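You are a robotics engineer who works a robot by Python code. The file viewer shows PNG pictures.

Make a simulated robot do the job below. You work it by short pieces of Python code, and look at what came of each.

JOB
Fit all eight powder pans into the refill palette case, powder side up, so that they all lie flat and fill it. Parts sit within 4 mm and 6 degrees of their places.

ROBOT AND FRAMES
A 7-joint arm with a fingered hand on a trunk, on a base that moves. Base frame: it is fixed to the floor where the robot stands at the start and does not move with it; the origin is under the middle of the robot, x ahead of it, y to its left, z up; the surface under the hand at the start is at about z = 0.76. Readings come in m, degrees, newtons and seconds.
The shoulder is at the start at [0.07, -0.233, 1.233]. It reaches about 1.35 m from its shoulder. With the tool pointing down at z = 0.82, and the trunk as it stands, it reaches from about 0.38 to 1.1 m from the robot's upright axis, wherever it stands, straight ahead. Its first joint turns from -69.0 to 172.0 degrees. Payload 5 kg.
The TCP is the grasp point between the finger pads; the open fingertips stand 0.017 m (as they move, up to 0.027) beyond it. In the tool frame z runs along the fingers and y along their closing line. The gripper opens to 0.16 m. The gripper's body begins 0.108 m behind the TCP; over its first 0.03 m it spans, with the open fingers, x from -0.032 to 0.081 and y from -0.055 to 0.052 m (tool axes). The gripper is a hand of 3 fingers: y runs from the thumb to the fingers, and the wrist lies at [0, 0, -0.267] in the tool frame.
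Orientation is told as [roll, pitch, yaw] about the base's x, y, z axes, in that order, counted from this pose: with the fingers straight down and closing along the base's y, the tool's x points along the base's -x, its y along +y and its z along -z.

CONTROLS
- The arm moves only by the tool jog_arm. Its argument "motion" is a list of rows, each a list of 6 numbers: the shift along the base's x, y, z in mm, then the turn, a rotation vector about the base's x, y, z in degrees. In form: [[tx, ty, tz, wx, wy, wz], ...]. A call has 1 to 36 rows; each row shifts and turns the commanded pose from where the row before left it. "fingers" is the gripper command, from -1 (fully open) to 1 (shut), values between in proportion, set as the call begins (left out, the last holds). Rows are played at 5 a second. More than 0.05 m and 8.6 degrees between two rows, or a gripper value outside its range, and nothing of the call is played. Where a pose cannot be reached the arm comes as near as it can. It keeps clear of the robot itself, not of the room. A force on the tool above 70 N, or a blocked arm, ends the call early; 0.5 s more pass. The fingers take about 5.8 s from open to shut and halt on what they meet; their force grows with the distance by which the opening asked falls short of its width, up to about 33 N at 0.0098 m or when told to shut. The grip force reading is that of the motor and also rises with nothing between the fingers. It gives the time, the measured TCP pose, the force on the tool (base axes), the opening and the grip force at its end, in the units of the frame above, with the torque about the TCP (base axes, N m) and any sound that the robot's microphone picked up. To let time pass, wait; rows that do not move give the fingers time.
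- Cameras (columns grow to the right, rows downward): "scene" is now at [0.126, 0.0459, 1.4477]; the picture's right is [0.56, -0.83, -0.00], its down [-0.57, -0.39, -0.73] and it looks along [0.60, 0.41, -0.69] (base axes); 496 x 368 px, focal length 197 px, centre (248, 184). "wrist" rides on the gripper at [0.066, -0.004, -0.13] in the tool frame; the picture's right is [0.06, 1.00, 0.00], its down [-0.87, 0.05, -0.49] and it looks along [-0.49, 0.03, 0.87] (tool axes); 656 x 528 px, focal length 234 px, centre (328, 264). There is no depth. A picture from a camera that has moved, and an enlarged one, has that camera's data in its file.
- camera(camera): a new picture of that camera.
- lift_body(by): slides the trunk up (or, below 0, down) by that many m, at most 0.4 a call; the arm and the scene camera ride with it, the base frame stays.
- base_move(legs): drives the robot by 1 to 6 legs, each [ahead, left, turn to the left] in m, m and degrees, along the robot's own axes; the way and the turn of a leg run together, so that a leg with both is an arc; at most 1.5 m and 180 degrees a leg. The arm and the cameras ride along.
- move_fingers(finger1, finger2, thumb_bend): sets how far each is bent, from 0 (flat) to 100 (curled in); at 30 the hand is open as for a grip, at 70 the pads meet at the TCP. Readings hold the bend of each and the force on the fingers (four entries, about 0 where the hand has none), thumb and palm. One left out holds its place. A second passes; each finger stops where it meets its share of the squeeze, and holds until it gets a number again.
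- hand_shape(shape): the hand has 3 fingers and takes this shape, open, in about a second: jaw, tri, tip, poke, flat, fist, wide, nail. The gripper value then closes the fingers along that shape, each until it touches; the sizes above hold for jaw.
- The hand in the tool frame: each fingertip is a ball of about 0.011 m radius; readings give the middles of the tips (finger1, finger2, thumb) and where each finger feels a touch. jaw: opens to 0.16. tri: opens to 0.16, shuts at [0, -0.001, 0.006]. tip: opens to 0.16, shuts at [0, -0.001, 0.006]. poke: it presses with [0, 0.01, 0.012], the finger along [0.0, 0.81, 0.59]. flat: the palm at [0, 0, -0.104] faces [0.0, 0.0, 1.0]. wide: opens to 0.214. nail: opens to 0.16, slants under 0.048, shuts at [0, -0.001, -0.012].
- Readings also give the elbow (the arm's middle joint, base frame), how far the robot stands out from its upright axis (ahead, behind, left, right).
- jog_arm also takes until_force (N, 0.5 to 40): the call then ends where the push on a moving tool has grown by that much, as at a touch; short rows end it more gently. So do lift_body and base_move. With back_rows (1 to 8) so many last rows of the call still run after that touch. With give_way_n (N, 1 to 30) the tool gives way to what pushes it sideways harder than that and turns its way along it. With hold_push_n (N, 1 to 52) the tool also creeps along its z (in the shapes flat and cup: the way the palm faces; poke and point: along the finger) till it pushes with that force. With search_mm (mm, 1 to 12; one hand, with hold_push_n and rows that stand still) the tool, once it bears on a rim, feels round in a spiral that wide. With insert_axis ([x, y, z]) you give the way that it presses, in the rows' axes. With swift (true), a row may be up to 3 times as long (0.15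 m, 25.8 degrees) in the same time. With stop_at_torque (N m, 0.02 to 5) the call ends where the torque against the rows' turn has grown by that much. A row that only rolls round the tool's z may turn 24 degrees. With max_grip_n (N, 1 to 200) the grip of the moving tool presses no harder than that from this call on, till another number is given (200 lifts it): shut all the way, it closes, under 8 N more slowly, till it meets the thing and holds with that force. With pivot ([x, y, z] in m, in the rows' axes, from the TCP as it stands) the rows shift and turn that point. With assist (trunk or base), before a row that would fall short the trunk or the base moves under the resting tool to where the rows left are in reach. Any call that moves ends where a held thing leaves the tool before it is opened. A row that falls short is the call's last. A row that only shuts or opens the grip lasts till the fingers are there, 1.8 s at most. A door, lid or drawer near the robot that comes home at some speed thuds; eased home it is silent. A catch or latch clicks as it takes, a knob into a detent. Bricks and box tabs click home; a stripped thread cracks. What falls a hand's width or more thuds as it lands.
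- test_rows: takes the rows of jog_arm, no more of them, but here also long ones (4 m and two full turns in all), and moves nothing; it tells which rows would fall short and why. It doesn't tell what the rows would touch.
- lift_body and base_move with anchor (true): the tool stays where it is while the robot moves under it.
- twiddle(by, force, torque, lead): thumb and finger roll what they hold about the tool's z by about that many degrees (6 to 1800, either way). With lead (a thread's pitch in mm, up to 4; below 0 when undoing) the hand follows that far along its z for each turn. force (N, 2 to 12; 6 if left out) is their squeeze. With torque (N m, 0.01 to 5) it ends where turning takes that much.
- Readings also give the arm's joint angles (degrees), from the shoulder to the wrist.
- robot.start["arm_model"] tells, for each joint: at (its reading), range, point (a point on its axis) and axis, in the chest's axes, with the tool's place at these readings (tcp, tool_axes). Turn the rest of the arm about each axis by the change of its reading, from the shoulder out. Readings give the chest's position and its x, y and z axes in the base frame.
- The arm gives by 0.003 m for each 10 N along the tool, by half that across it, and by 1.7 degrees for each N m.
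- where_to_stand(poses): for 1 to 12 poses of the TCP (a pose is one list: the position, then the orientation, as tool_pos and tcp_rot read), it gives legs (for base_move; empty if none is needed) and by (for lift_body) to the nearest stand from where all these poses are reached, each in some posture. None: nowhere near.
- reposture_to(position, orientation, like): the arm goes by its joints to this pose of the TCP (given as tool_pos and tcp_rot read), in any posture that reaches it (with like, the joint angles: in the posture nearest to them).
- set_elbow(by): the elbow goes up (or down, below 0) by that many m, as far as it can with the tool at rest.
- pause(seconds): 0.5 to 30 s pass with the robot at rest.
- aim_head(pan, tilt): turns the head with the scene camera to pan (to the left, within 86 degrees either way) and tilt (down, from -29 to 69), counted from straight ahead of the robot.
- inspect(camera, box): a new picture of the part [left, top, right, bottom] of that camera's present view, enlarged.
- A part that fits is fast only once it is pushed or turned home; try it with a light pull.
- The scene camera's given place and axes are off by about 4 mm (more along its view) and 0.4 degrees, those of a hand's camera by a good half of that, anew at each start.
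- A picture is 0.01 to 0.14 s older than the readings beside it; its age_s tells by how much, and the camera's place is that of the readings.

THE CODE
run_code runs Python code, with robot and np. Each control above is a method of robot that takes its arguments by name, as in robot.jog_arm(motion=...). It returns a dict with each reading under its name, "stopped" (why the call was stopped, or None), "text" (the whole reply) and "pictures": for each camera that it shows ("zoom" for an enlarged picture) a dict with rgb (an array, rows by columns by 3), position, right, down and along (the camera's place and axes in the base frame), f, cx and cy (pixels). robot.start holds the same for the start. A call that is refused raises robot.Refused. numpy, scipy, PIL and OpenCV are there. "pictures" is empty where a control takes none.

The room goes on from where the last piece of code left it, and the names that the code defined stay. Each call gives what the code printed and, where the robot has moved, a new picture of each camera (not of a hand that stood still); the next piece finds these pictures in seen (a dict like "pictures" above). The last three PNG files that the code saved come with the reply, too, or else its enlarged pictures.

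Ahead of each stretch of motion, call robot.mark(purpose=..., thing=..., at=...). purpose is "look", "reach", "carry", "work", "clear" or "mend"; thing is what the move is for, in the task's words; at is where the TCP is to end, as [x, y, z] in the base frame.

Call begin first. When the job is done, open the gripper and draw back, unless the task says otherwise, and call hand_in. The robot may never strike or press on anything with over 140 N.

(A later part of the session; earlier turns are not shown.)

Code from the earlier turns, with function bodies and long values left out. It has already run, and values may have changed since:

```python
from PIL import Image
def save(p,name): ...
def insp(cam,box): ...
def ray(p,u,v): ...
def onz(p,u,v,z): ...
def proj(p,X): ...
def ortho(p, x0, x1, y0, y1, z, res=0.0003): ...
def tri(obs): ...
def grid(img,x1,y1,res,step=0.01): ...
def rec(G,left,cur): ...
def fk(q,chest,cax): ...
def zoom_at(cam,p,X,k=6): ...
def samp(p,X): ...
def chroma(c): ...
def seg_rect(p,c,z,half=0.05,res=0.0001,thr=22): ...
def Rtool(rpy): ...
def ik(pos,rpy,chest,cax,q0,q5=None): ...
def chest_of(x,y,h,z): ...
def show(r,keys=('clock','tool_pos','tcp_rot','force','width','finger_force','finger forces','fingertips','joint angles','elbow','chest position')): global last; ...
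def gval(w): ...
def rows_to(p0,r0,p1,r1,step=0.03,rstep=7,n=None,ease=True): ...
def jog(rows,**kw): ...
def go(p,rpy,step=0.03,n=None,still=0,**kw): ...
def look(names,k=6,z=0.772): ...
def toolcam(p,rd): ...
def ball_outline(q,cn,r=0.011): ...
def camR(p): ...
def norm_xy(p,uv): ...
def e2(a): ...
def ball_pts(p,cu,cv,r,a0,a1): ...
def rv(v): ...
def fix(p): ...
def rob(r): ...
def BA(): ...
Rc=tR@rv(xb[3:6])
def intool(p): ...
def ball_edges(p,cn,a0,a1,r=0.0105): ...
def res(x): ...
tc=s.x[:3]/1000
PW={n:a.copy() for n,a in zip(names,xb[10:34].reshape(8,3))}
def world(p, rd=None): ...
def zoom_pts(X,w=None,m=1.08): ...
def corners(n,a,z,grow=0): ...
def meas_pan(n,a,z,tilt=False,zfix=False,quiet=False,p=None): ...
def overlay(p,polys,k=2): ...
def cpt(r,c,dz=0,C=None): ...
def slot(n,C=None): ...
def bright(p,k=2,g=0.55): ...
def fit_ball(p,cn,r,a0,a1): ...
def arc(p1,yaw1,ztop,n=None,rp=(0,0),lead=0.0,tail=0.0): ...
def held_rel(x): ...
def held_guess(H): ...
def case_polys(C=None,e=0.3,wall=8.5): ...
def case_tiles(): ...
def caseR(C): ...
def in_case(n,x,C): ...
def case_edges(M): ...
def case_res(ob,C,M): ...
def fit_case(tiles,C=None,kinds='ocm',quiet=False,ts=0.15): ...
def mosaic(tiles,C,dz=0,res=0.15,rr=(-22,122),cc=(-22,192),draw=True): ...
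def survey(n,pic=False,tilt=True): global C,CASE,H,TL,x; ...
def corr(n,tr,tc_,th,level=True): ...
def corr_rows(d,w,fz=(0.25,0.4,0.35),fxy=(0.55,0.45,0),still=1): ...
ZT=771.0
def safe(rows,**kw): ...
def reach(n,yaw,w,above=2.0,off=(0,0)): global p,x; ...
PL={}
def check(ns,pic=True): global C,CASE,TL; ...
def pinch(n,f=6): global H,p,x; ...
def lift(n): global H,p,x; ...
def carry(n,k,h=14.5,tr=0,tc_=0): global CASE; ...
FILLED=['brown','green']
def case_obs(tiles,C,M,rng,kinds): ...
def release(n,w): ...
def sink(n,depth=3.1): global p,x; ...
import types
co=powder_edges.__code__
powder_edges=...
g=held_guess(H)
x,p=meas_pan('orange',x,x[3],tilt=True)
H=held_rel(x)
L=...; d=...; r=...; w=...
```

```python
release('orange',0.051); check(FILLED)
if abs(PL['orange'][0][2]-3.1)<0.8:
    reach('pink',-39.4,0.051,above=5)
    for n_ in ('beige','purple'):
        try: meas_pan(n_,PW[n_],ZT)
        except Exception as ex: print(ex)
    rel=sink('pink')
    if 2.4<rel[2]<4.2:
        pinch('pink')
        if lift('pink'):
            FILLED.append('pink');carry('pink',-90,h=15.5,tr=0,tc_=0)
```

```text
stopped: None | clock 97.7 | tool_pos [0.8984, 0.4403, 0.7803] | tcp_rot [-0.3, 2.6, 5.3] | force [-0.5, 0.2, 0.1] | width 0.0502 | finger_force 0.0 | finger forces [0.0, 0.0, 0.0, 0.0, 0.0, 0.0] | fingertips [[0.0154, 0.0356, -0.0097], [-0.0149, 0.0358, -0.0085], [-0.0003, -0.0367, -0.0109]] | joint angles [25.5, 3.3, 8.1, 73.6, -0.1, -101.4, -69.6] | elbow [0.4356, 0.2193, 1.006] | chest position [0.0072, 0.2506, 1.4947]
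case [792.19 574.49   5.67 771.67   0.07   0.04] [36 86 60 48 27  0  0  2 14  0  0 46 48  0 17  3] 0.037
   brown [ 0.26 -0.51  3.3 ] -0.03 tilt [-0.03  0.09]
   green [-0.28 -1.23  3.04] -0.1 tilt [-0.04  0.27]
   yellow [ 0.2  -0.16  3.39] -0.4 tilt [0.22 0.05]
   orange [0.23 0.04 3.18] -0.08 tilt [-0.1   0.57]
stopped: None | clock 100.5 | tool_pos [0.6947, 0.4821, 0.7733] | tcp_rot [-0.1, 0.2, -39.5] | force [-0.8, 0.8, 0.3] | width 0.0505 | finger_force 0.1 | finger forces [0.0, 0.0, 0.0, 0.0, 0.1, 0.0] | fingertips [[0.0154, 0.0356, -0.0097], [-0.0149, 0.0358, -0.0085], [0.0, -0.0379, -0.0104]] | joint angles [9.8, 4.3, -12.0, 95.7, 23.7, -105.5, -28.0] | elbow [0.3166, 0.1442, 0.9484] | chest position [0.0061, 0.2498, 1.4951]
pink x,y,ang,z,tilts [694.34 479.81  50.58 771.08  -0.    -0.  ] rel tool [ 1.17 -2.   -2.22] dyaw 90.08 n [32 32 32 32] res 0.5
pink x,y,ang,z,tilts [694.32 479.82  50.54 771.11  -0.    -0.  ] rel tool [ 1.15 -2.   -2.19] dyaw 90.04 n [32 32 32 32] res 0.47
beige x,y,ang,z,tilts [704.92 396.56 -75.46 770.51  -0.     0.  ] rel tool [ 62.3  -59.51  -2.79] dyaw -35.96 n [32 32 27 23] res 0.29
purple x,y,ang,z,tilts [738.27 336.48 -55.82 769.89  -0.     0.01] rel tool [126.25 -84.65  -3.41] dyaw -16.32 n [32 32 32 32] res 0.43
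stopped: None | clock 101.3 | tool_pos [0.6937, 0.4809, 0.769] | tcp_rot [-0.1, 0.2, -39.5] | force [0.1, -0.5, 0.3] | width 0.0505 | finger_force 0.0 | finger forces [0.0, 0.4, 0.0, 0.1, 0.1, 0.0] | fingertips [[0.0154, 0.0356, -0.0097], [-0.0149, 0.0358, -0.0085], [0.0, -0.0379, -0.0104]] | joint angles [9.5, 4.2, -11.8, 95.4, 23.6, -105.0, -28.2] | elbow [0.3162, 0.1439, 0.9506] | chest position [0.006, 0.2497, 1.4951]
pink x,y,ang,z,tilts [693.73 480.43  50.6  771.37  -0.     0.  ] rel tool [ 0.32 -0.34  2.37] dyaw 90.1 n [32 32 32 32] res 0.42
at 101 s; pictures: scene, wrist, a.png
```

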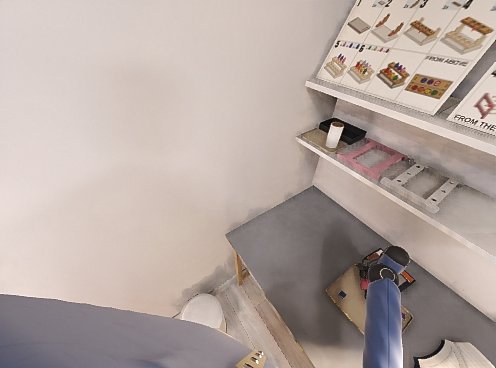

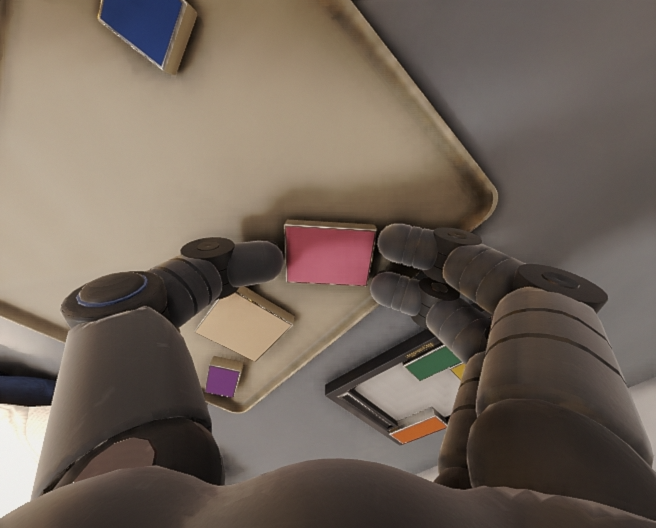

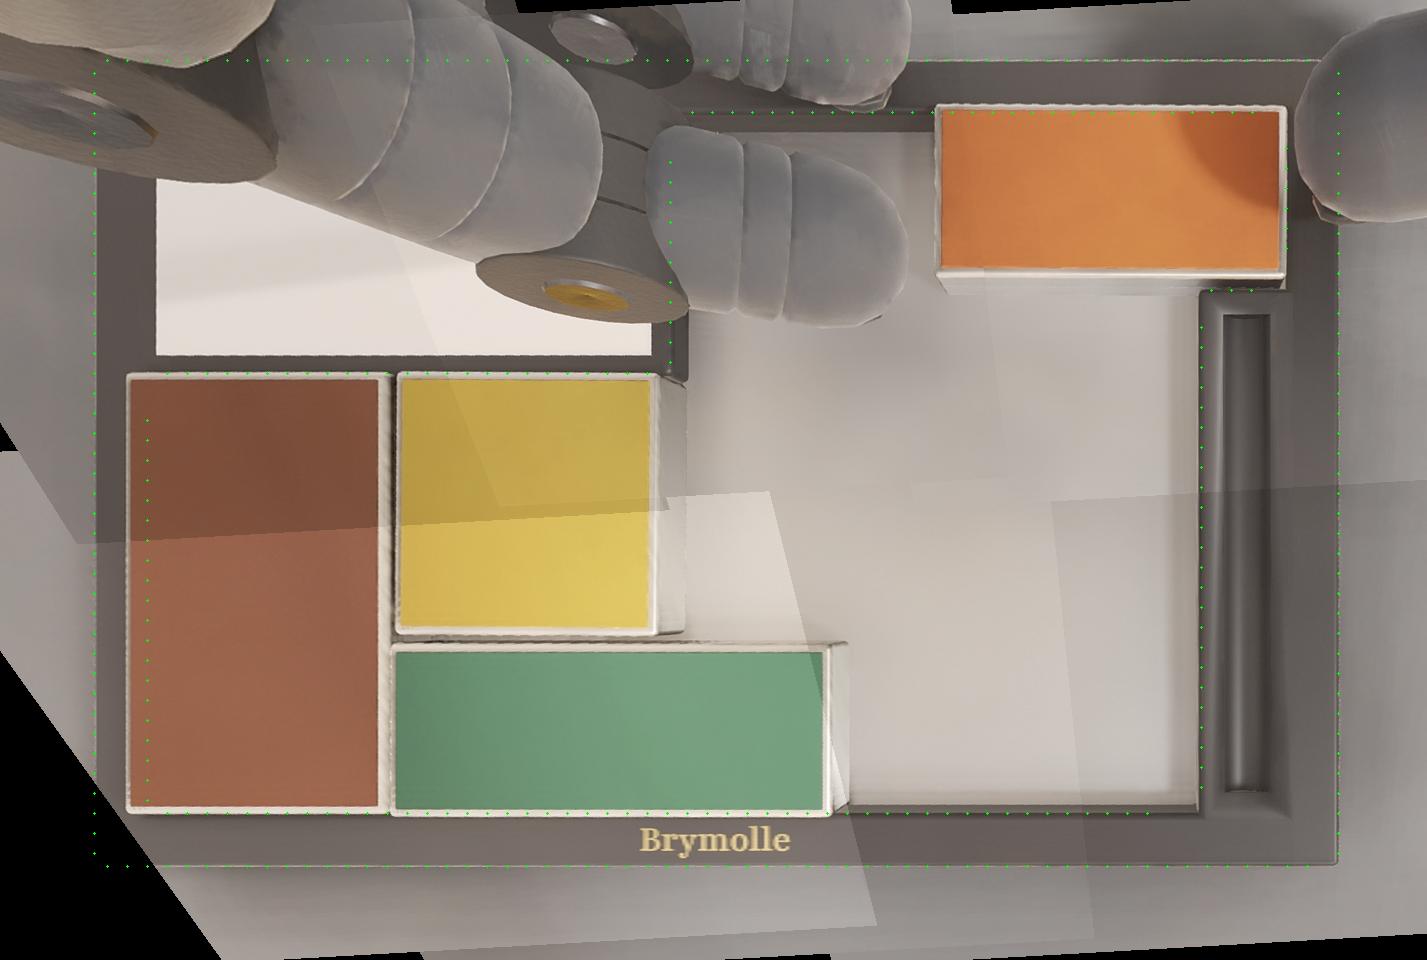

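```python
Image.fromarray(overlay(p,[(corners('pink',x,x[3],-0.965),(0,255,0))])).save('a.png')
r=jog([[0,0,-1.0,0,0,0]]+[[0]*6]*4,fingers=1,max_grip_n=6)
x,p=meas_pan('pink',x,x[3],tilt=True);print(r.get('touch'),r.get('mean force'));H=held_rel(x)
if H[0][2]>2.2: print(lift('pink'))
```

```text
stopped: None | clock 102.8 | tool_pos [0.6934, 0.4802, 0.7679] | tcp_rot [0.0, 0.1, -39.5] | force [-0.2, 0.0, 3.7] | width 0.0424 | finger_force 5.7 | finger forces [2.7, 2.3, 0.0, 0.1, 5.0, 0.1] | fingertips [[0.0144, 0.0314, -0.0123], [-0.0155, 0.0324, -0.012], [-0.0007, -0.0341, -0.0129]] | joint angles [9.5, 4.1, -11.7, 95.3, 23.6, -104.9, -28.2] | elbow [0.3145, 0.1428, 0.9484] | chest position [0.0057, 0.2496, 1.4951]
pink x,y,ang,z,tilts [693.54 479.9   50.69 771.05  -0.74  -0.2 ] rel tool [ 0.3  -0.14  3.15] dyaw 90.19 n [12 31 18 30] res 0.24
[[0.0149, 0.0268, -0.0031], [-0.015, 0.0258, -0.0024], [-0.0004, -0.0256, -0.003]] [-0.3, -0.17, 1.79]
stopped: None | clock 103.8 | tool_pos [0.695, 0.4794, 0.777] | tcp_rot [-0.1, 0.1, -39.5] | force [0.4, -0.4, -0.3] | width 0.0409 | finger_force 6.0 | finger forces [2.2, 2.2, 0.0, 0.1, 4.3, 0.0] | fingertips [[0.0145, 0.0319, -0.011], [-0.0151, 0.0317, -0.0114], [0.0006, -0.0332, -0.0133]] | joint angles [9.7, 4.5, -12.0, 96.2, 23.5, -105.9, -27.9] | elbow [0.3154, 0.1428, 0.9483] | chest position [0.006, 0.2496, 1.4951]
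pink x,y,ang,z,tilts [695.31 479.28  50.57 779.37  -0.66   1.15] rel tool [0.32 0.1  2.37] dyaw 90.07 n [11 31 16 30] res 0.2
[[0.014, 0.0257, -0.001], [-0.0146, 0.0272, -0.0006], [-0.0004, -0.0257, -0.0022]]
True
at 104 s; pictures: scene, wrist, a.png, b.png
```

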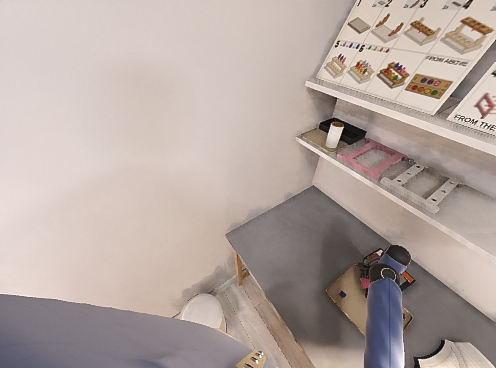

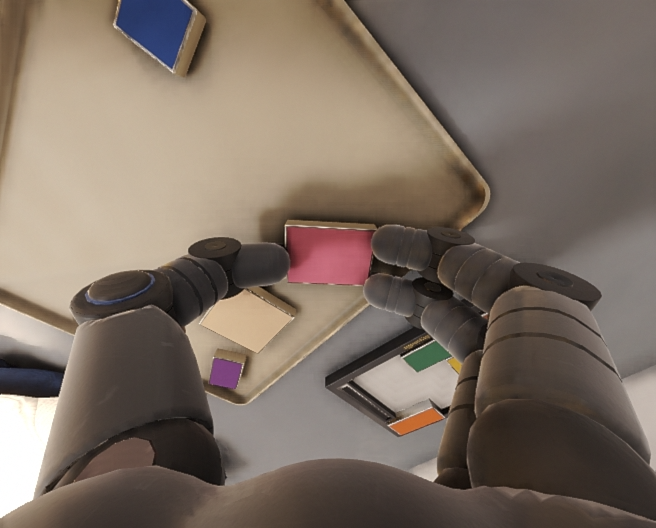

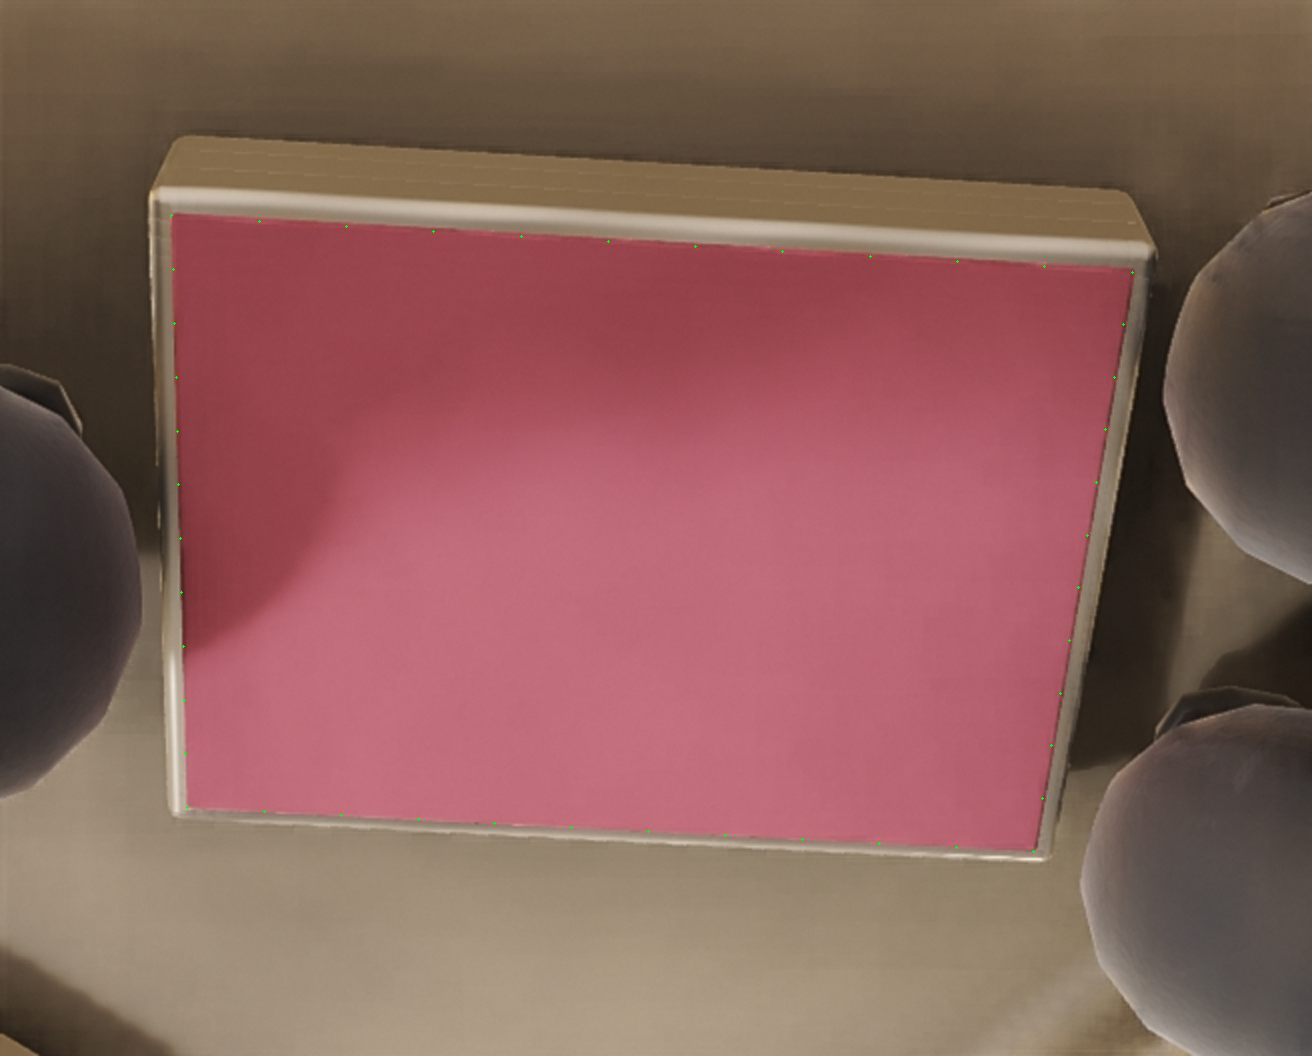

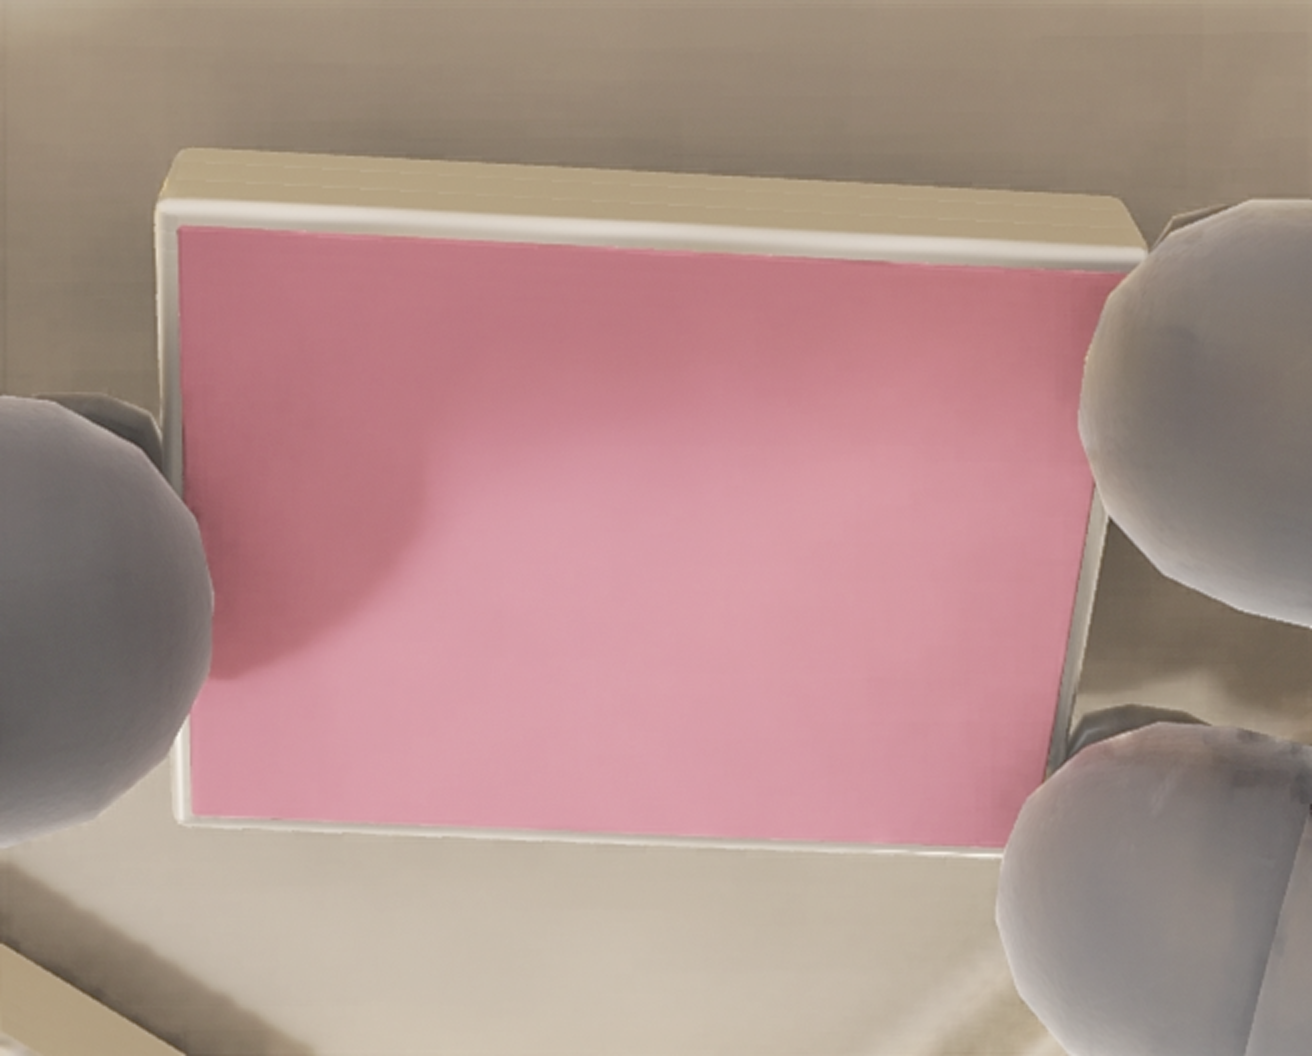

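```python
FILLED.append('pink');L,a=carry('pink',-90,h=16,tr=-0.3,tc_=-0.6)
if last['stopped'] is None and 1.3<H[0][2]<3.6 and np.abs(L[:2]).max()<4 and np.abs(x[4:]).max()<5:
    d,w=corr('pink',-0.4,0.2,12.2)
    r=jog(corr_rows(d,w,fz=(.2,.35,.45),fxy=(.55,.45,0),still=0),until_force=3)
    L,a=survey('pink',True)
    if r['stopped'] is None and L[0]<0.5 and -0.6<L[1]<0.95 and np.abs(x[4:]).max()<2:
        d,w=corr('pink',0.25,0.0,3.1,level=False)
        r=jog(corr_rows(d,w,fz=(.2,.2,.2,.2,.12,.08),fxy=(.2,.2,.2,.2,.2,0),still=0),until_force=3)
        L,a=survey('pink',True)
```

```text
stopped: None | clock 106.4 | tool_pos [0.8801, 0.4854, 0.7849] | tcp_rot [0.2, 0.0, -84.2] | force [0.0, -0.6, -0.2] | width 0.0409 | finger_force 5.8 | finger forces [2.2, 2.2, 0.0, 0.0, 4.4, 0.1] | fingertips [[0.0145, 0.0319, -0.011], [-0.0151, 0.0317, -0.0114], [0.0006, -0.0332, -0.0133]] | joint angles [26.4, 4.4, -5.6, 72.9, 36.2, -100.3, -4.2] | elbow [0.4474, 0.2223, 1.0102] | chest position [0.0085, 0.2506, 1.4959]
pink x,y,ang,z,tilts [880.24 485.06   5.88 787.22  -0.22   0.64] rel tool [0.35 0.11 2.32] dyaw 90.08 n [12 31 15 30] res 0.21
case [791.31 574.07   5.68 771.01  -0.04  -0.06] [21 71 39 53  1  0  0  0  0  0  0 45 39 46 21 17] 0.033
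offset r,c,height [ 0.85 -1.2  16.05] angle 0.2
move [-1.1  -1.52 -3.86] [ 0.25 -0.68 -0.2 ]
stopped: None | clock 107.5 | tool_pos [0.8788, 0.4841, 0.7813] | tcp_rot [0.9, 0.2, -84.3] | force [0.3, -0.2, 0.5] | width 0.0409 | finger_force 5.9 | finger forces [2.1, 2.1, 0.0, 0.0, 4.2, 0.0] | fingertips [[0.0145, 0.0319, -0.011], [-0.0151, 0.0317, -0.0114], [0.0006, -0.0332, -0.0133]] | joint angles [25.8, 4.2, -5.1, 73.4, 36.1, -99.5, -4.4] | elbow [0.4419, 0.2206, 1.0079] | chest position [0.0085, 0.2506, 1.4959]
pink x,y,ang,z,tilts [878.91 483.75   5.85 783.64  -0.04  -0.06] rel tool [0.36 0.07 2.34] dyaw 90.15 n [12 31 16 30] res 0.21
case [792.06 574.52   5.61 771.36  -0.08  -0.1 ] [27 71 34 54  2  0  0  0  0  0  0 45 35 47 21 21] 0.034
offset r,c,height [-1.28  0.27 12.  ] angle 0.24
move [ 1.52  0.41 -8.89] [-0.   -0.   -0.24]
stopped: stopped in row 6: the force on the tool changed by as much as was asked; the commanded pose now lies on the row's line, as far along as the tool got | clock 109.2 | tool_pos [0.88, 0.4843, 0.7742] | tcp_rot [0.9, 0.2, -84.6] | force [-1.6, -0.3, 0.4] | width 0.0411 | finger_force 6.0 | finger forces [2.3, 3.8, 0.0, 0.0, 5.9, 0.0] | fingertips [[0.0145, 0.0319, -0.011], [-0.0145, 0.0323, -0.0117], [0.0004, -0.0346, -0.013]] | joint angles [25.9, 3.9, -4.7, 72.4, 36.1, -98.7, -4.3] | elbow [0.4399, 0.2253, 1.0079] | chest position [0.0082, 0.2505, 1.4959]
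pink x,y,ang,z,tilts [880.   483.89   5.46 776.44  -0.44  -0.11] rel tool [ 0.41 -0.03  2.24] dyaw 90.06 n [13 31 20 30] res 0.17
case [791.5  573.87   5.68 770.48  -0.08  -0.08] [20 77 31 57  4  0  0  0  0  0  0 45 35 47 21 21] 0.035
offset r,c,height [ 0.31 -0.27  5.71] angle -0.22
at 109 s; pictures: scene, wrist, a.png
```

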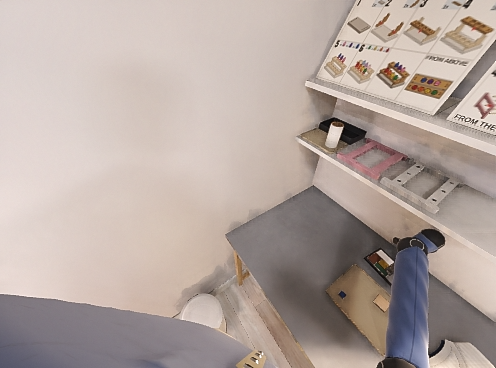

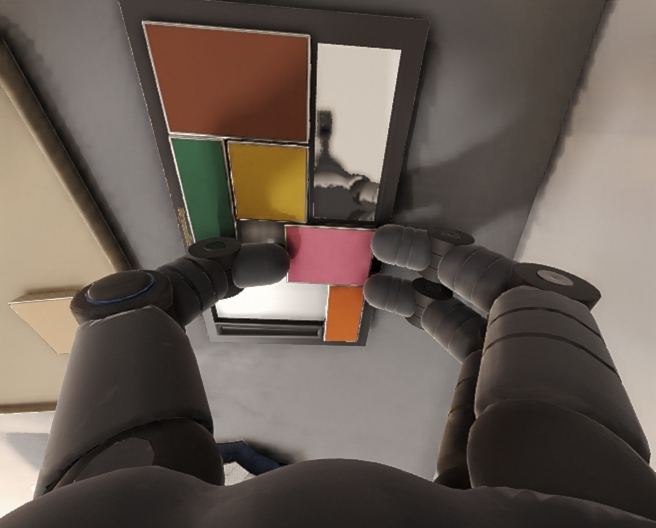

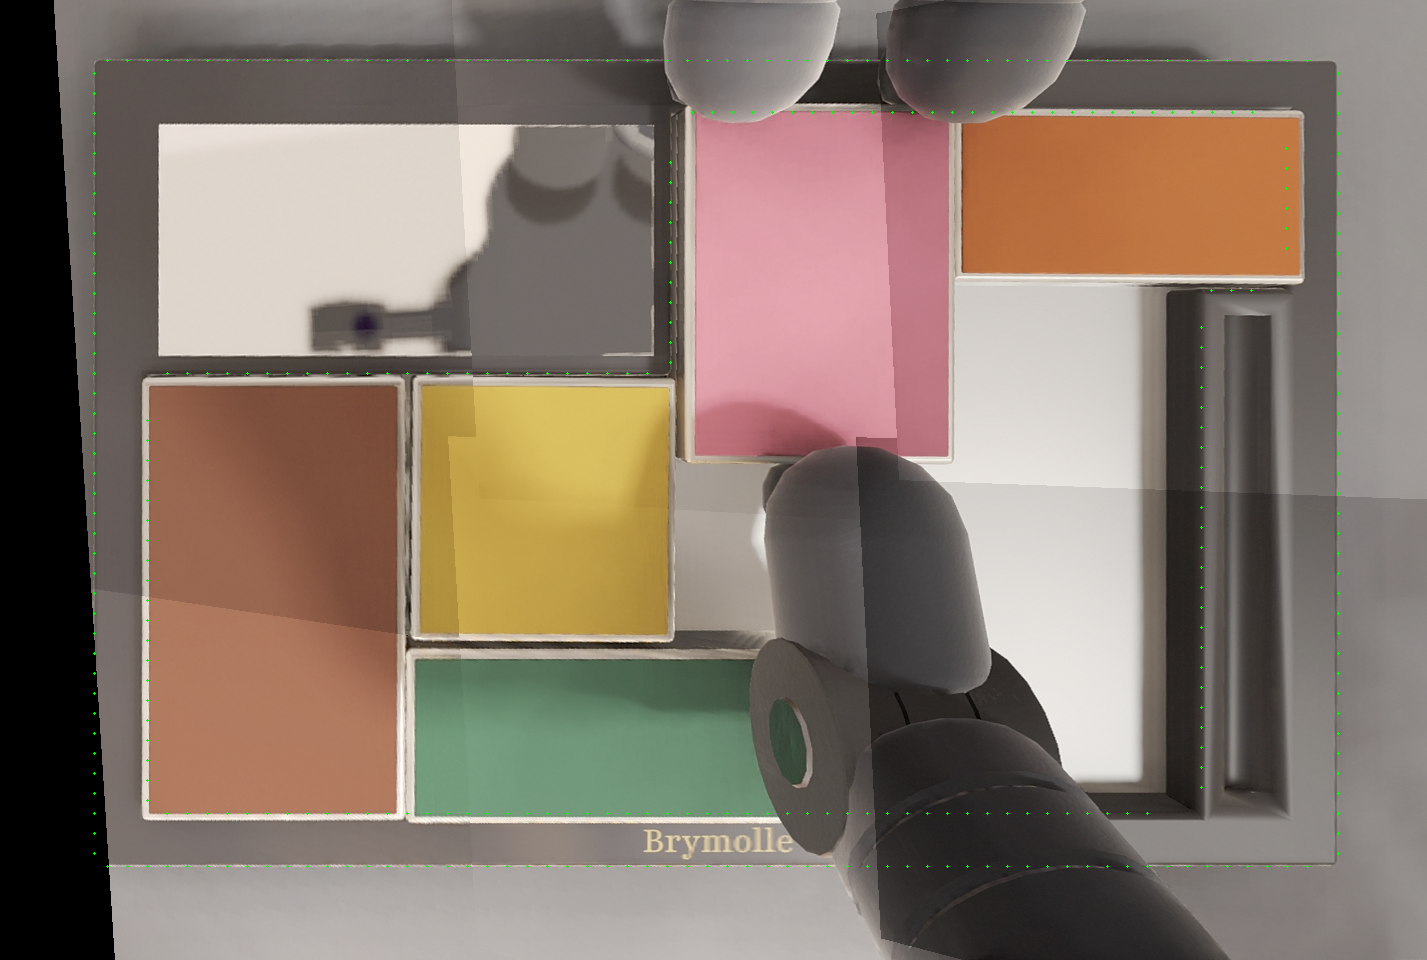

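```python
release('pink',0.049); check(FILLED)
PW['purple']=np.array([737.4,337.4,-55.8]);PW['beige']=np.array([704.5,397.0,-75.4])
if abs(PL['pink'][0][2]-3.1)<0.8:
    reach('purple',-55.8,0.022,above=5)
    rel=sink('purple',3.2)
    if 2.3<rel[2]<4.2:
        pinch('purple')
        print(lift('purple'))
```

```text
stopped: None | clock 111.0 | tool_pos [0.8804, 0.4835, 0.7833] | tcp_rot [0.8, 0.3, -84.7] | force [0.8, 0.1, -1.0] | width 0.0491 | finger_force 0.1 | finger forces [0.0, 0.1, 0.0, 0.0, 0.0, 0.0] | fingertips [[0.0146, 0.0345, -0.0102], [-0.0141, 0.0341, -0.0115], [-0.0004, -0.0359, -0.0124]] | joint angles [26.0, 4.3, -5.2, 73.4, 36.2, -99.8, -4.0] | elbow [0.4403, 0.2187, 1.01] | chest position [0.0084, 0.2505, 1.4959]
case [791.55 573.57   5.69 770.62  -0.06  -0.01] [14 70 33 53  3  0  0  0  0  0  0 45 35 48 21  6] 0.032
   brown [ 0.32 -0.4   3.53] -0.02 tilt [ 0.06 -0.13]
   green [-0.73 -0.98  2.21] 0.01 tilt [-0.28 -0.12]
   yellow [ 0.27 -0.23  3.57] -0.39 tilt [-0.1  -0.33]
   orange [0.2  0.3  2.96] -0.45 tilt [0.07 0.05]
   pink [ 0.33 -0.16  3.4 ] -0.0 tilt [ 0.05 -0.16]
stopped: None | clock 113.5 | tool_pos [0.7394, 0.3382, 0.7743] | tcp_rot [0.1, -0.1, -55.9] | force [0.2, 0.6, 0.0] | width 0.022 | finger_force 0.1 | finger forces [0.1, 0.0, 0.1, 0.0, 0.0, 0.0] | fingertips [[0.0149, 0.022, -0.0116], [-0.0151, 0.0201, -0.0114], [0.0002, -0.0227, -0.0127]] | joint angles [5.0, 7.7, -0.6, 100.0, 27.1, -106.2, -26.1] | elbow [0.299, 0.0829, 0.9402] | chest position [0.0057, 0.2494, 1.4959]
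purple x,y,ang,z,tilts [737.76 338.69 -55.74 771.34   0.    -0.  ] rel tool [-1.33 -1.08 -2.96] dyaw 0.16 n [32 32 32 17] res 0.22
purple x,y,ang,z,tilts [737.76 338.69 -55.69 771.34   0.    -0.  ] rel tool [-1.32 -1.09 -2.96] dyaw 0.21 n [32 32 32 17] res 0.3
stopped: None | clock 114.4 | tool_pos [0.7376, 0.3396, 0.7675] | tcp_rot [0.2, -0.1, -55.4] | force [-0.1, -0.4, -1.1] | width 0.022 | finger_force 0.1 | finger forces [0.1, 0.0, 0.1, 0.0, 0.0, 0.0] | fingertips [[0.0149, 0.022, -0.0116], [-0.0151, 0.0201, -0.0114], [0.0002, -0.0227, -0.0127]] | joint angles [4.9, 7.3, -0.4, 99.5, 26.9, -105.6, -26.6] | elbow [0.2971, 0.0852, 0.9468] | chest position [0.0057, 0.2494, 1.4959]
purple x,y,ang,z,tilts [737.07 339.   -55.86 770.98   0.    -0.  ] rel tool [ 0.19 -0.78  3.48] dyaw -0.46 n [30 27 32 18] res 0.22
stopped: None | clock 115.8 | tool_pos [0.7389, 0.3399, 0.7685] | tcp_rot [0.2, -0.2, -55.4] | force [0.2, -0.7, 1.6] | width 0.0173 | finger_force 6.0 | finger forces [2.2, 3.8, 0.0, 0.0, 5.6, 0.0] | fingertips [[0.0144, 0.019, -0.012], [-0.0147, 0.0195, -0.0121], [-0.0003, -0.0211, -0.0125]] | joint angles [4.9, 7.3, -0.4, 99.5, 26.9, -105.6, -26.6] | elbow [0.3018, 0.0865, 0.9444] | chest position [0.0056, 0.2494, 1.4959]
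purple x,y,ang,z,tilts [738.38 339.41 -56.05 771.51  -0.05  -0.15] rel tool [ 0.1  -0.7   3.01] dyaw -0.65 n [30 13 30 13] res 0.13
[[0.0176, 0.0125, -0.0032], [-0.0126, 0.0114, -0.003], [-0.004, -0.0134, -0.0023]] [0.22, 0.06, 1.39]
stopped: None | clock 116.9 | tool_pos [0.7371, 0.3395, 0.7772] | tcp_rot [0.2, -0.1, -55.4] | force [0.1, -0.9, 0.1] | width 0.0171 | finger_force 5.8 | finger forces [2.1, 3.2, 0.0, 0.0, 5.2, 0.1] | fingertips [[0.0144, 0.019, -0.012], [-0.0145, 0.0188, -0.0118], [-0.0003, -0.0211, -0.0125]] | joint angles [5.0, 7.7, -0.6, 100.4, 26.8, -106.6, -26.2] | elbow [0.3051, 0.0838, 0.9456] | chest position [0.0058, 0.2494, 1.4959]
purple x,y,ang,z,tilts [736.57 339.08 -55.85 780.05  -0.85   0.26] rel tool [ 0.05 -0.67  2.85] dyaw -0.45 n [28 11 31 13] res 0.15
[[0.0165, 0.0114, -0.0021], [-0.0133, 0.012, -0.0026], [-0.003, -0.0132, -0.0018]]
True
at 117 s; pictures: scene, wrist, a.png, b.png
```

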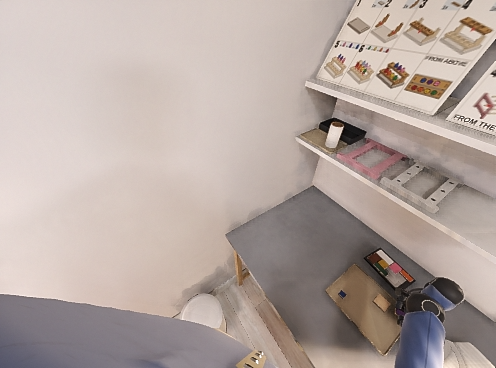

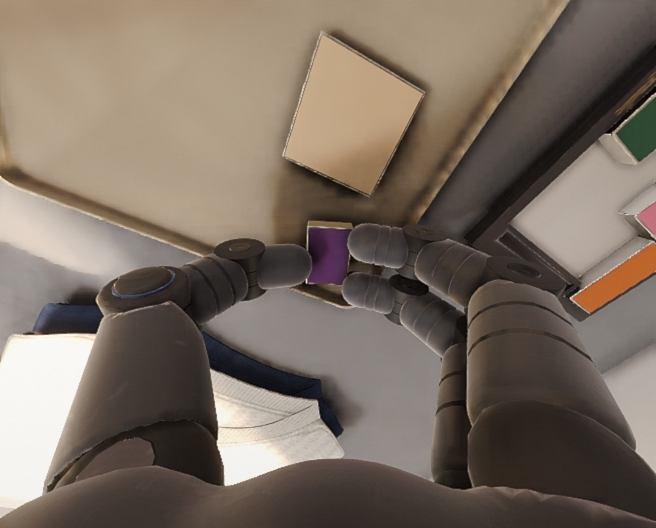

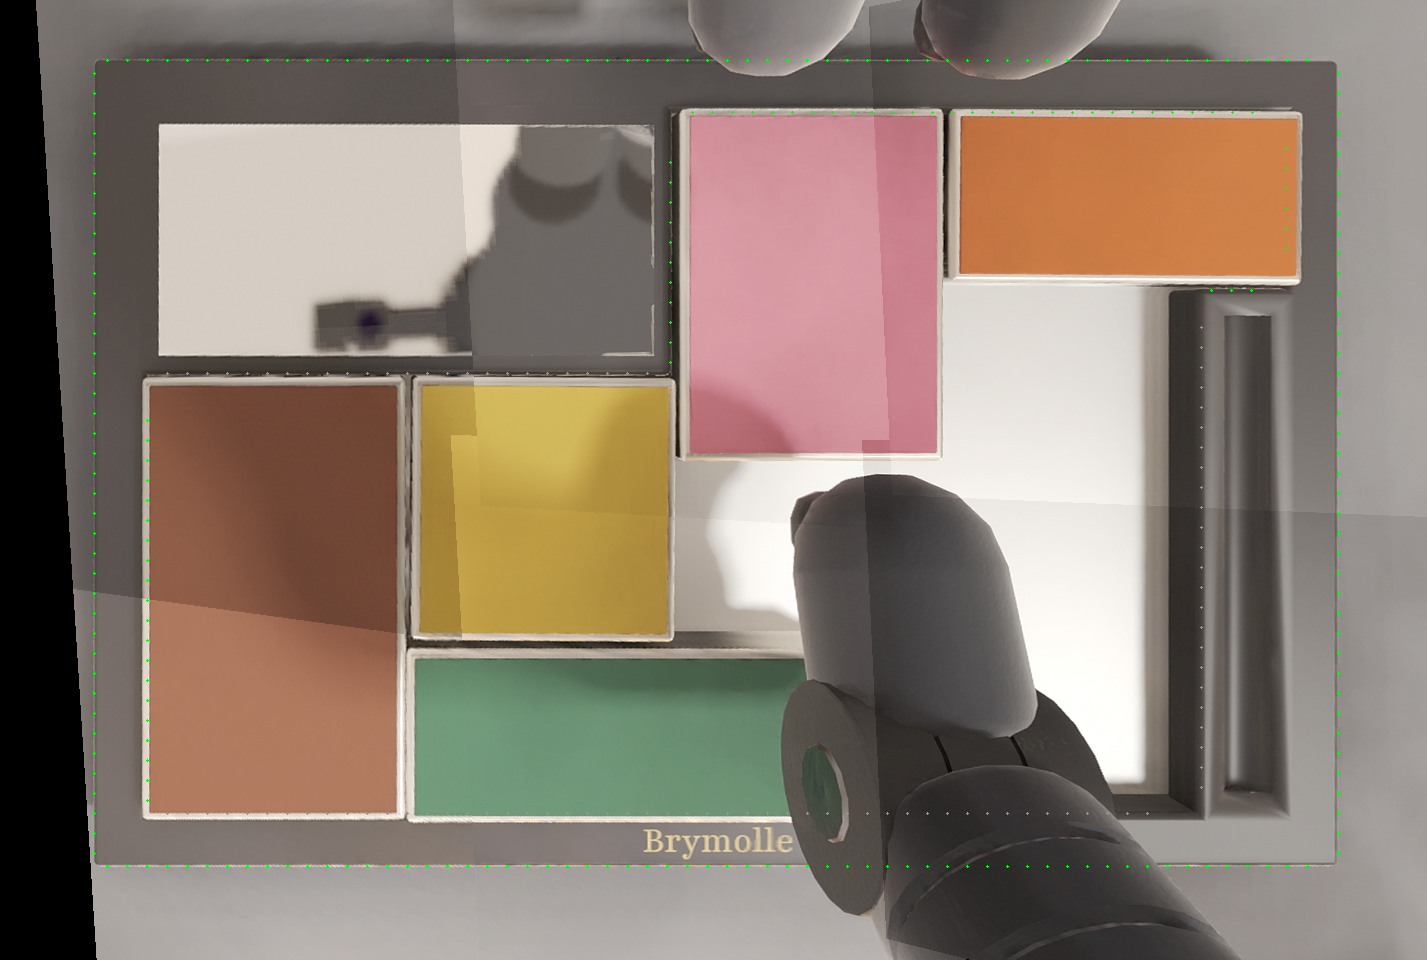

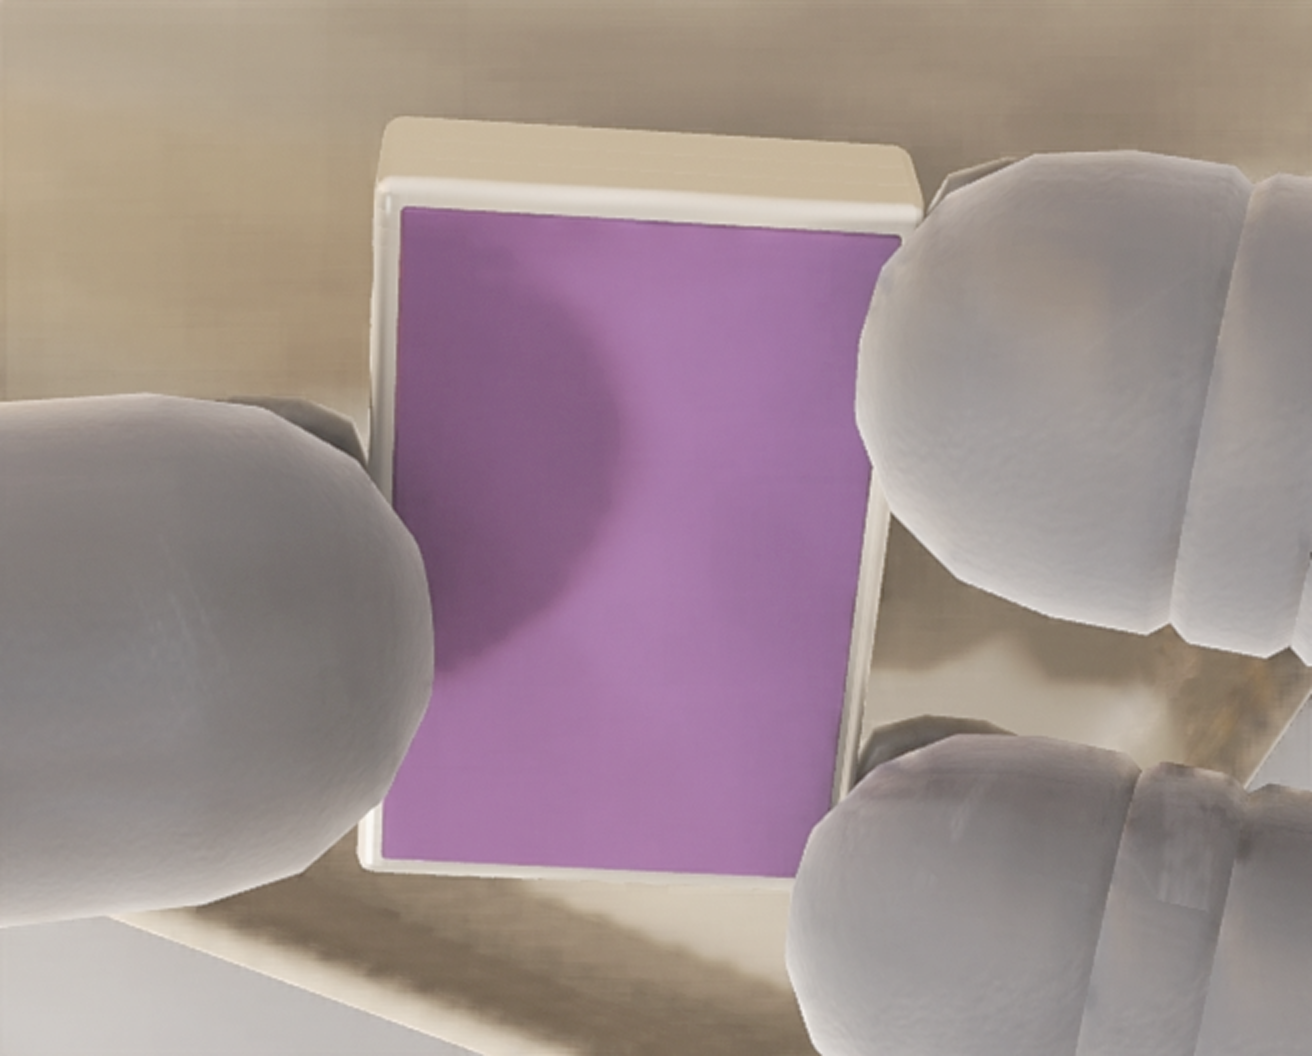

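```python
FILLED.append('purple');L,a=carry('purple',-90,h=16,tr=-0.6,tc_=-0.2)
if last['stopped'] is None and 1.3<H[0][2]<3.6 and np.abs(L[:2]).max()<4 and np.abs(x[4:]).max()<5:
    d,w=corr('purple',0.1,-0.2,12.4)
    r=jog(corr_rows(d,w,fz=(.2,.35,.45),fxy=(.55,.45,0),still=0),until_force=3)
    L,a=survey('purple',True)
    if r['stopped'] is None and L[0]<1.1 and -1.05<L[1]<0.8 and np.abs(x[4:]).max()<2:
        d,w=corr('purple',0.6,-0.2,5.6,level=False)
        r=jog(corr_rows(d,w,fz=(.2,.25,.25,.2,.1),fxy=(.3,.3,.2,.2,0),still=0),until_force=3)
        L,a=survey('purple',True)
```

```text
stopped: None | clock 119.1 | tool_pos [0.8739, 0.4426, 0.7843] | tcp_rot [-0.3, 0.0, -83.9] | force [0.0, 0.1, -0.1] | width 0.0171 | finger_force 6.2 | finger forces [2.1, 3.1, 0.0, 0.1, 5.1, 0.1] | fingertips [[0.0144, 0.019, -0.012], [-0.0145, 0.0188, -0.0118], [-0.0003, -0.0211, -0.0125]] | joint angles [23.3, 6.1, -3.6, 77.2, 34.3, -102.4, -4.6] | elbow [0.4329, 0.1935, 1.0011] | chest position [0.0075, 0.2502, 1.4962]
purple x,y,ang,z,tilts [873.26 442.3  -84.09 786.81  -1.05   0.44] rel tool [ 0.23 -0.67  2.51] dyaw -0.19 n [28 11 31 13] res 0.19
case [793.11 573.55   5.62 770.05  -0.05  -0.12] [13 76  0 28 18  0  0  0  0  0  0  0 33 34  0 21] 0.02
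offset r,c,height [ 1.22  0.48 16.51] angle 0.28
move [-1.17  0.57 -4.12] [-0.37 -1.21 -0.28]
stopped: None | clock 120.1 | tool_pos [0.873, 0.4434, 0.7798] | tcp_rot [1.1, -0.4, -84.4] | force [0.3, -0.6, -0.6] | width 0.0171 | finger_force 6.1 | finger forces [2.1, 3.1, 0.1, 0.0, 5.0, 0.1] | fingertips [[0.0144, 0.019, -0.012], [-0.0145, 0.0188, -0.0118], [-0.0003, -0.0211, -0.0125]] | joint angles [22.7, 6.0, -4.1, 77.6, 34.8, -100.8, -4.0] | elbow [0.4268, 0.193, 0.9958] | chest position [0.0074, 0.2503, 1.4962]
purple x,y,ang,z,tilts [872.31 443.05 -84.42 782.16   0.59  -0.03] rel tool [ 0.29 -0.73  2.36] dyaw -0.02 n [28 11 31 13] res 0.16
case [793.23 573.63   5.7  770.87  -0.09  -0.06] [18 71  0 32 15  0  0  0  0  0  0  0 32 34  0 21] 0.022
offset r,c,height [ 0.02 -0.2  10.99] angle -0.12
move [ 0.58  0.05 -5.39] [-0.    0.    0.12]
stopped: None | clock 121.3 | tool_pos [0.8736, 0.4431, 0.7758] | tcp_rot [1.2, -0.4, -84.4] | force [-0.2, 0.4, -0.1] | width 0.0164 | finger_force 5.9 | finger forces [1.7, 3.0, 0.0, 0.0, 4.9, 0.1] | fingertips [[0.0154, 0.0189, -0.0116], [-0.0145, 0.0188, -0.0118], [-0.0003, -0.0211, -0.0125]] | joint angles [22.7, 5.8, -3.8, 77.2, 34.6, -100.2, -4.2] | elbow [0.4277, 0.1914, 0.9965] | chest position [0.0075, 0.2503, 1.4962]
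purple x,y,ang,z,tilts [872.89 442.9  -84.69 778.21  -0.17  -0.55] rel tool [ 0.13 -0.72  2.41] dyaw -0.29 n [28 13 30 13] res 0.16
case [792.93 573.86   5.63 771.88  -0.04  -0.11] [11 70  0 35 15  0  0  0  0  0  0  0 30 32  0 21] 0.019
offset r,c,height [1.03 0.16 6.11] angle -0.32
at 121 s; pictures: scene, wrist, a.png
```

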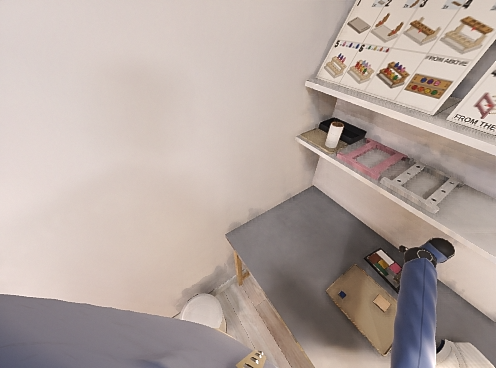

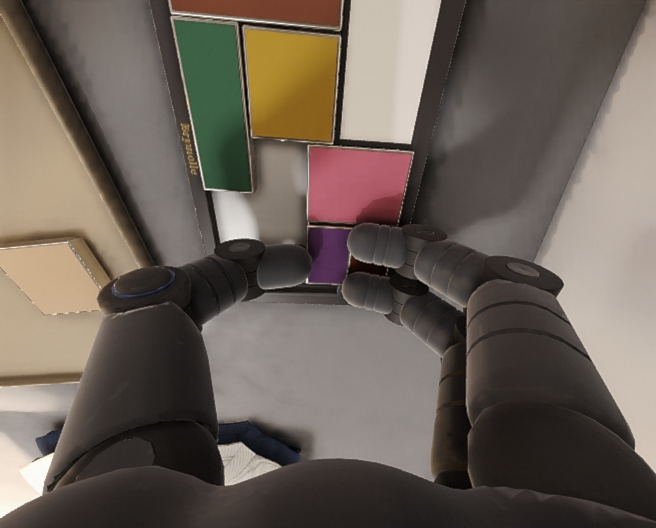

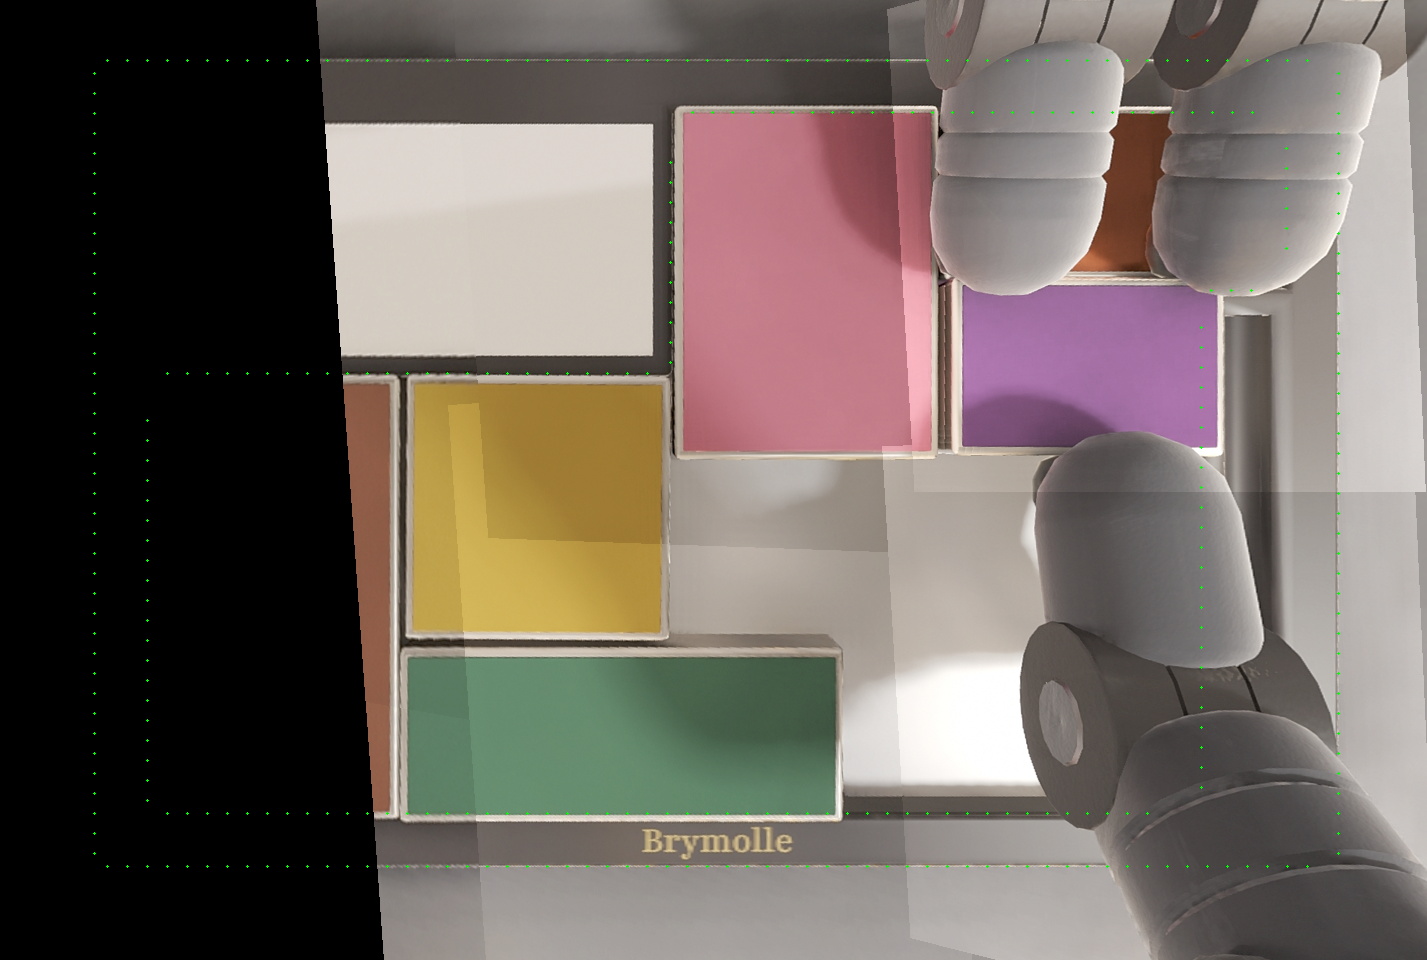

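```python
release('purple',0.027); check(['green','yellow','pink','purple'])
if abs(PL['purple'][0][2]-3.1)<0.8:
    reach('beige',-75.4,0.050,above=5)
    rel=sink('beige',3.1)
    Image.fromarray(overlay(p,[(corners('beige',x,x[3],-0.965),(0,255,0))])).save('c.png')
```

```text
stopped: None | clock 123.4 | tool_pos [0.8746, 0.4443, 0.7839] | tcp_rot [1.2, -0.4, -84.4] | force [0.1, 0.2, 0.0] | width 0.0261 | finger_force 0.1 | finger forces [0.0, 0.1, 0.0, 0.1, 0.0, 0.0] | fingertips [[0.0151, 0.0233, -0.0111], [-0.0153, 0.0237, -0.0111], [0.0002, -0.0242, -0.0126]] | joint angles [22.7, 6.2, -4.3, 78.0, 34.7, -101.2, -3.8] | elbow [0.4287, 0.1881, 0.9952] | chest position [0.0075, 0.2501, 1.4962]
case [793.92 575.04   5.67 771.05  -0.06  -0.1 ] [25 71  0 34 15  0  0  0  0  0  0  0 32 34  0 21] 0.019
   green [-0.27 -1.07  3.25] -0.12 tilt [0.86 0.34]
   yellow [ 0.24 -0.2   3.53] -0.43 tilt [ 0.44 -0.29]
   pink [ 0.31 -0.24  3.69] 0.09 tilt [ 0.1  -0.39]
   purple [0.68 0.22 2.97] -0.56 tilt [ 0.27 -0.16]
stopped: None | clock 126.1 | tool_pos [0.7036, 0.3979, 0.7744] | tcp_rot [-0.2, -0.2, -75.2] | force [0.0, 0.8, 0.0] | width 0.0496 | finger_force 0.1 | finger forces [0.0, 0.0, 0.1, 0.1, 0.0, 0.0] | fingertips [[0.0149, 0.034, -0.0096], [-0.0152, 0.035, -0.01], [-0.001, -0.0366, -0.012]] | joint angles [6.4, 9.6, -11.1, 99.7, 35.9, -107.6, -5.0] | elbow [0.3175, 0.0826, 0.9527] | chest position [0.0056, 0.2489, 1.495]
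beige x,y,ang,z,tilts [704.4  398.3  -75.33 772.46  -0.     0.  ] rel tool [-0.18  0.88 -1.94] dyaw -0.13 n [31 23 32 32] res 0.24
beige x,y,ang,z,tilts [704.41 398.3  -75.35 772.46  -0.     0.  ] rel tool [-0.18  0.89 -1.94] dyaw -0.15 n [32 23 32 31] res 0.28
stopped: None | clock 127.0 | tool_pos [0.7049, 0.3969, 0.7691] | tcp_rot [-0.5, 0.3, -75.2] | force [-1.0, -0.6, -1.2] | width 0.0496 | finger_force 0.1 | finger forces [0.1, 0.0, 0.1, 0.0, 0.1, 0.0] | fingertips [[0.0149, 0.034, -0.0096], [-0.0152, 0.035, -0.01], [-0.001, -0.0366, -0.012]] | joint angles [6.4, 8.7, -10.0, 99.0, 35.9, -107.2, -6.2] | elbow [0.3145, 0.0893, 0.9471] | chest position [0.0056, 0.249, 1.495]
beige x,y,ang,z,tilts [704.54 396.94 -75.35 772.35   0.     0.  ] rel tool [-0.13 -0.33  3.25] dyaw -0.15 n [32 24 32 30] res 0.23
at 127 s; pictures: scene, wrist, a.png, c.png
```

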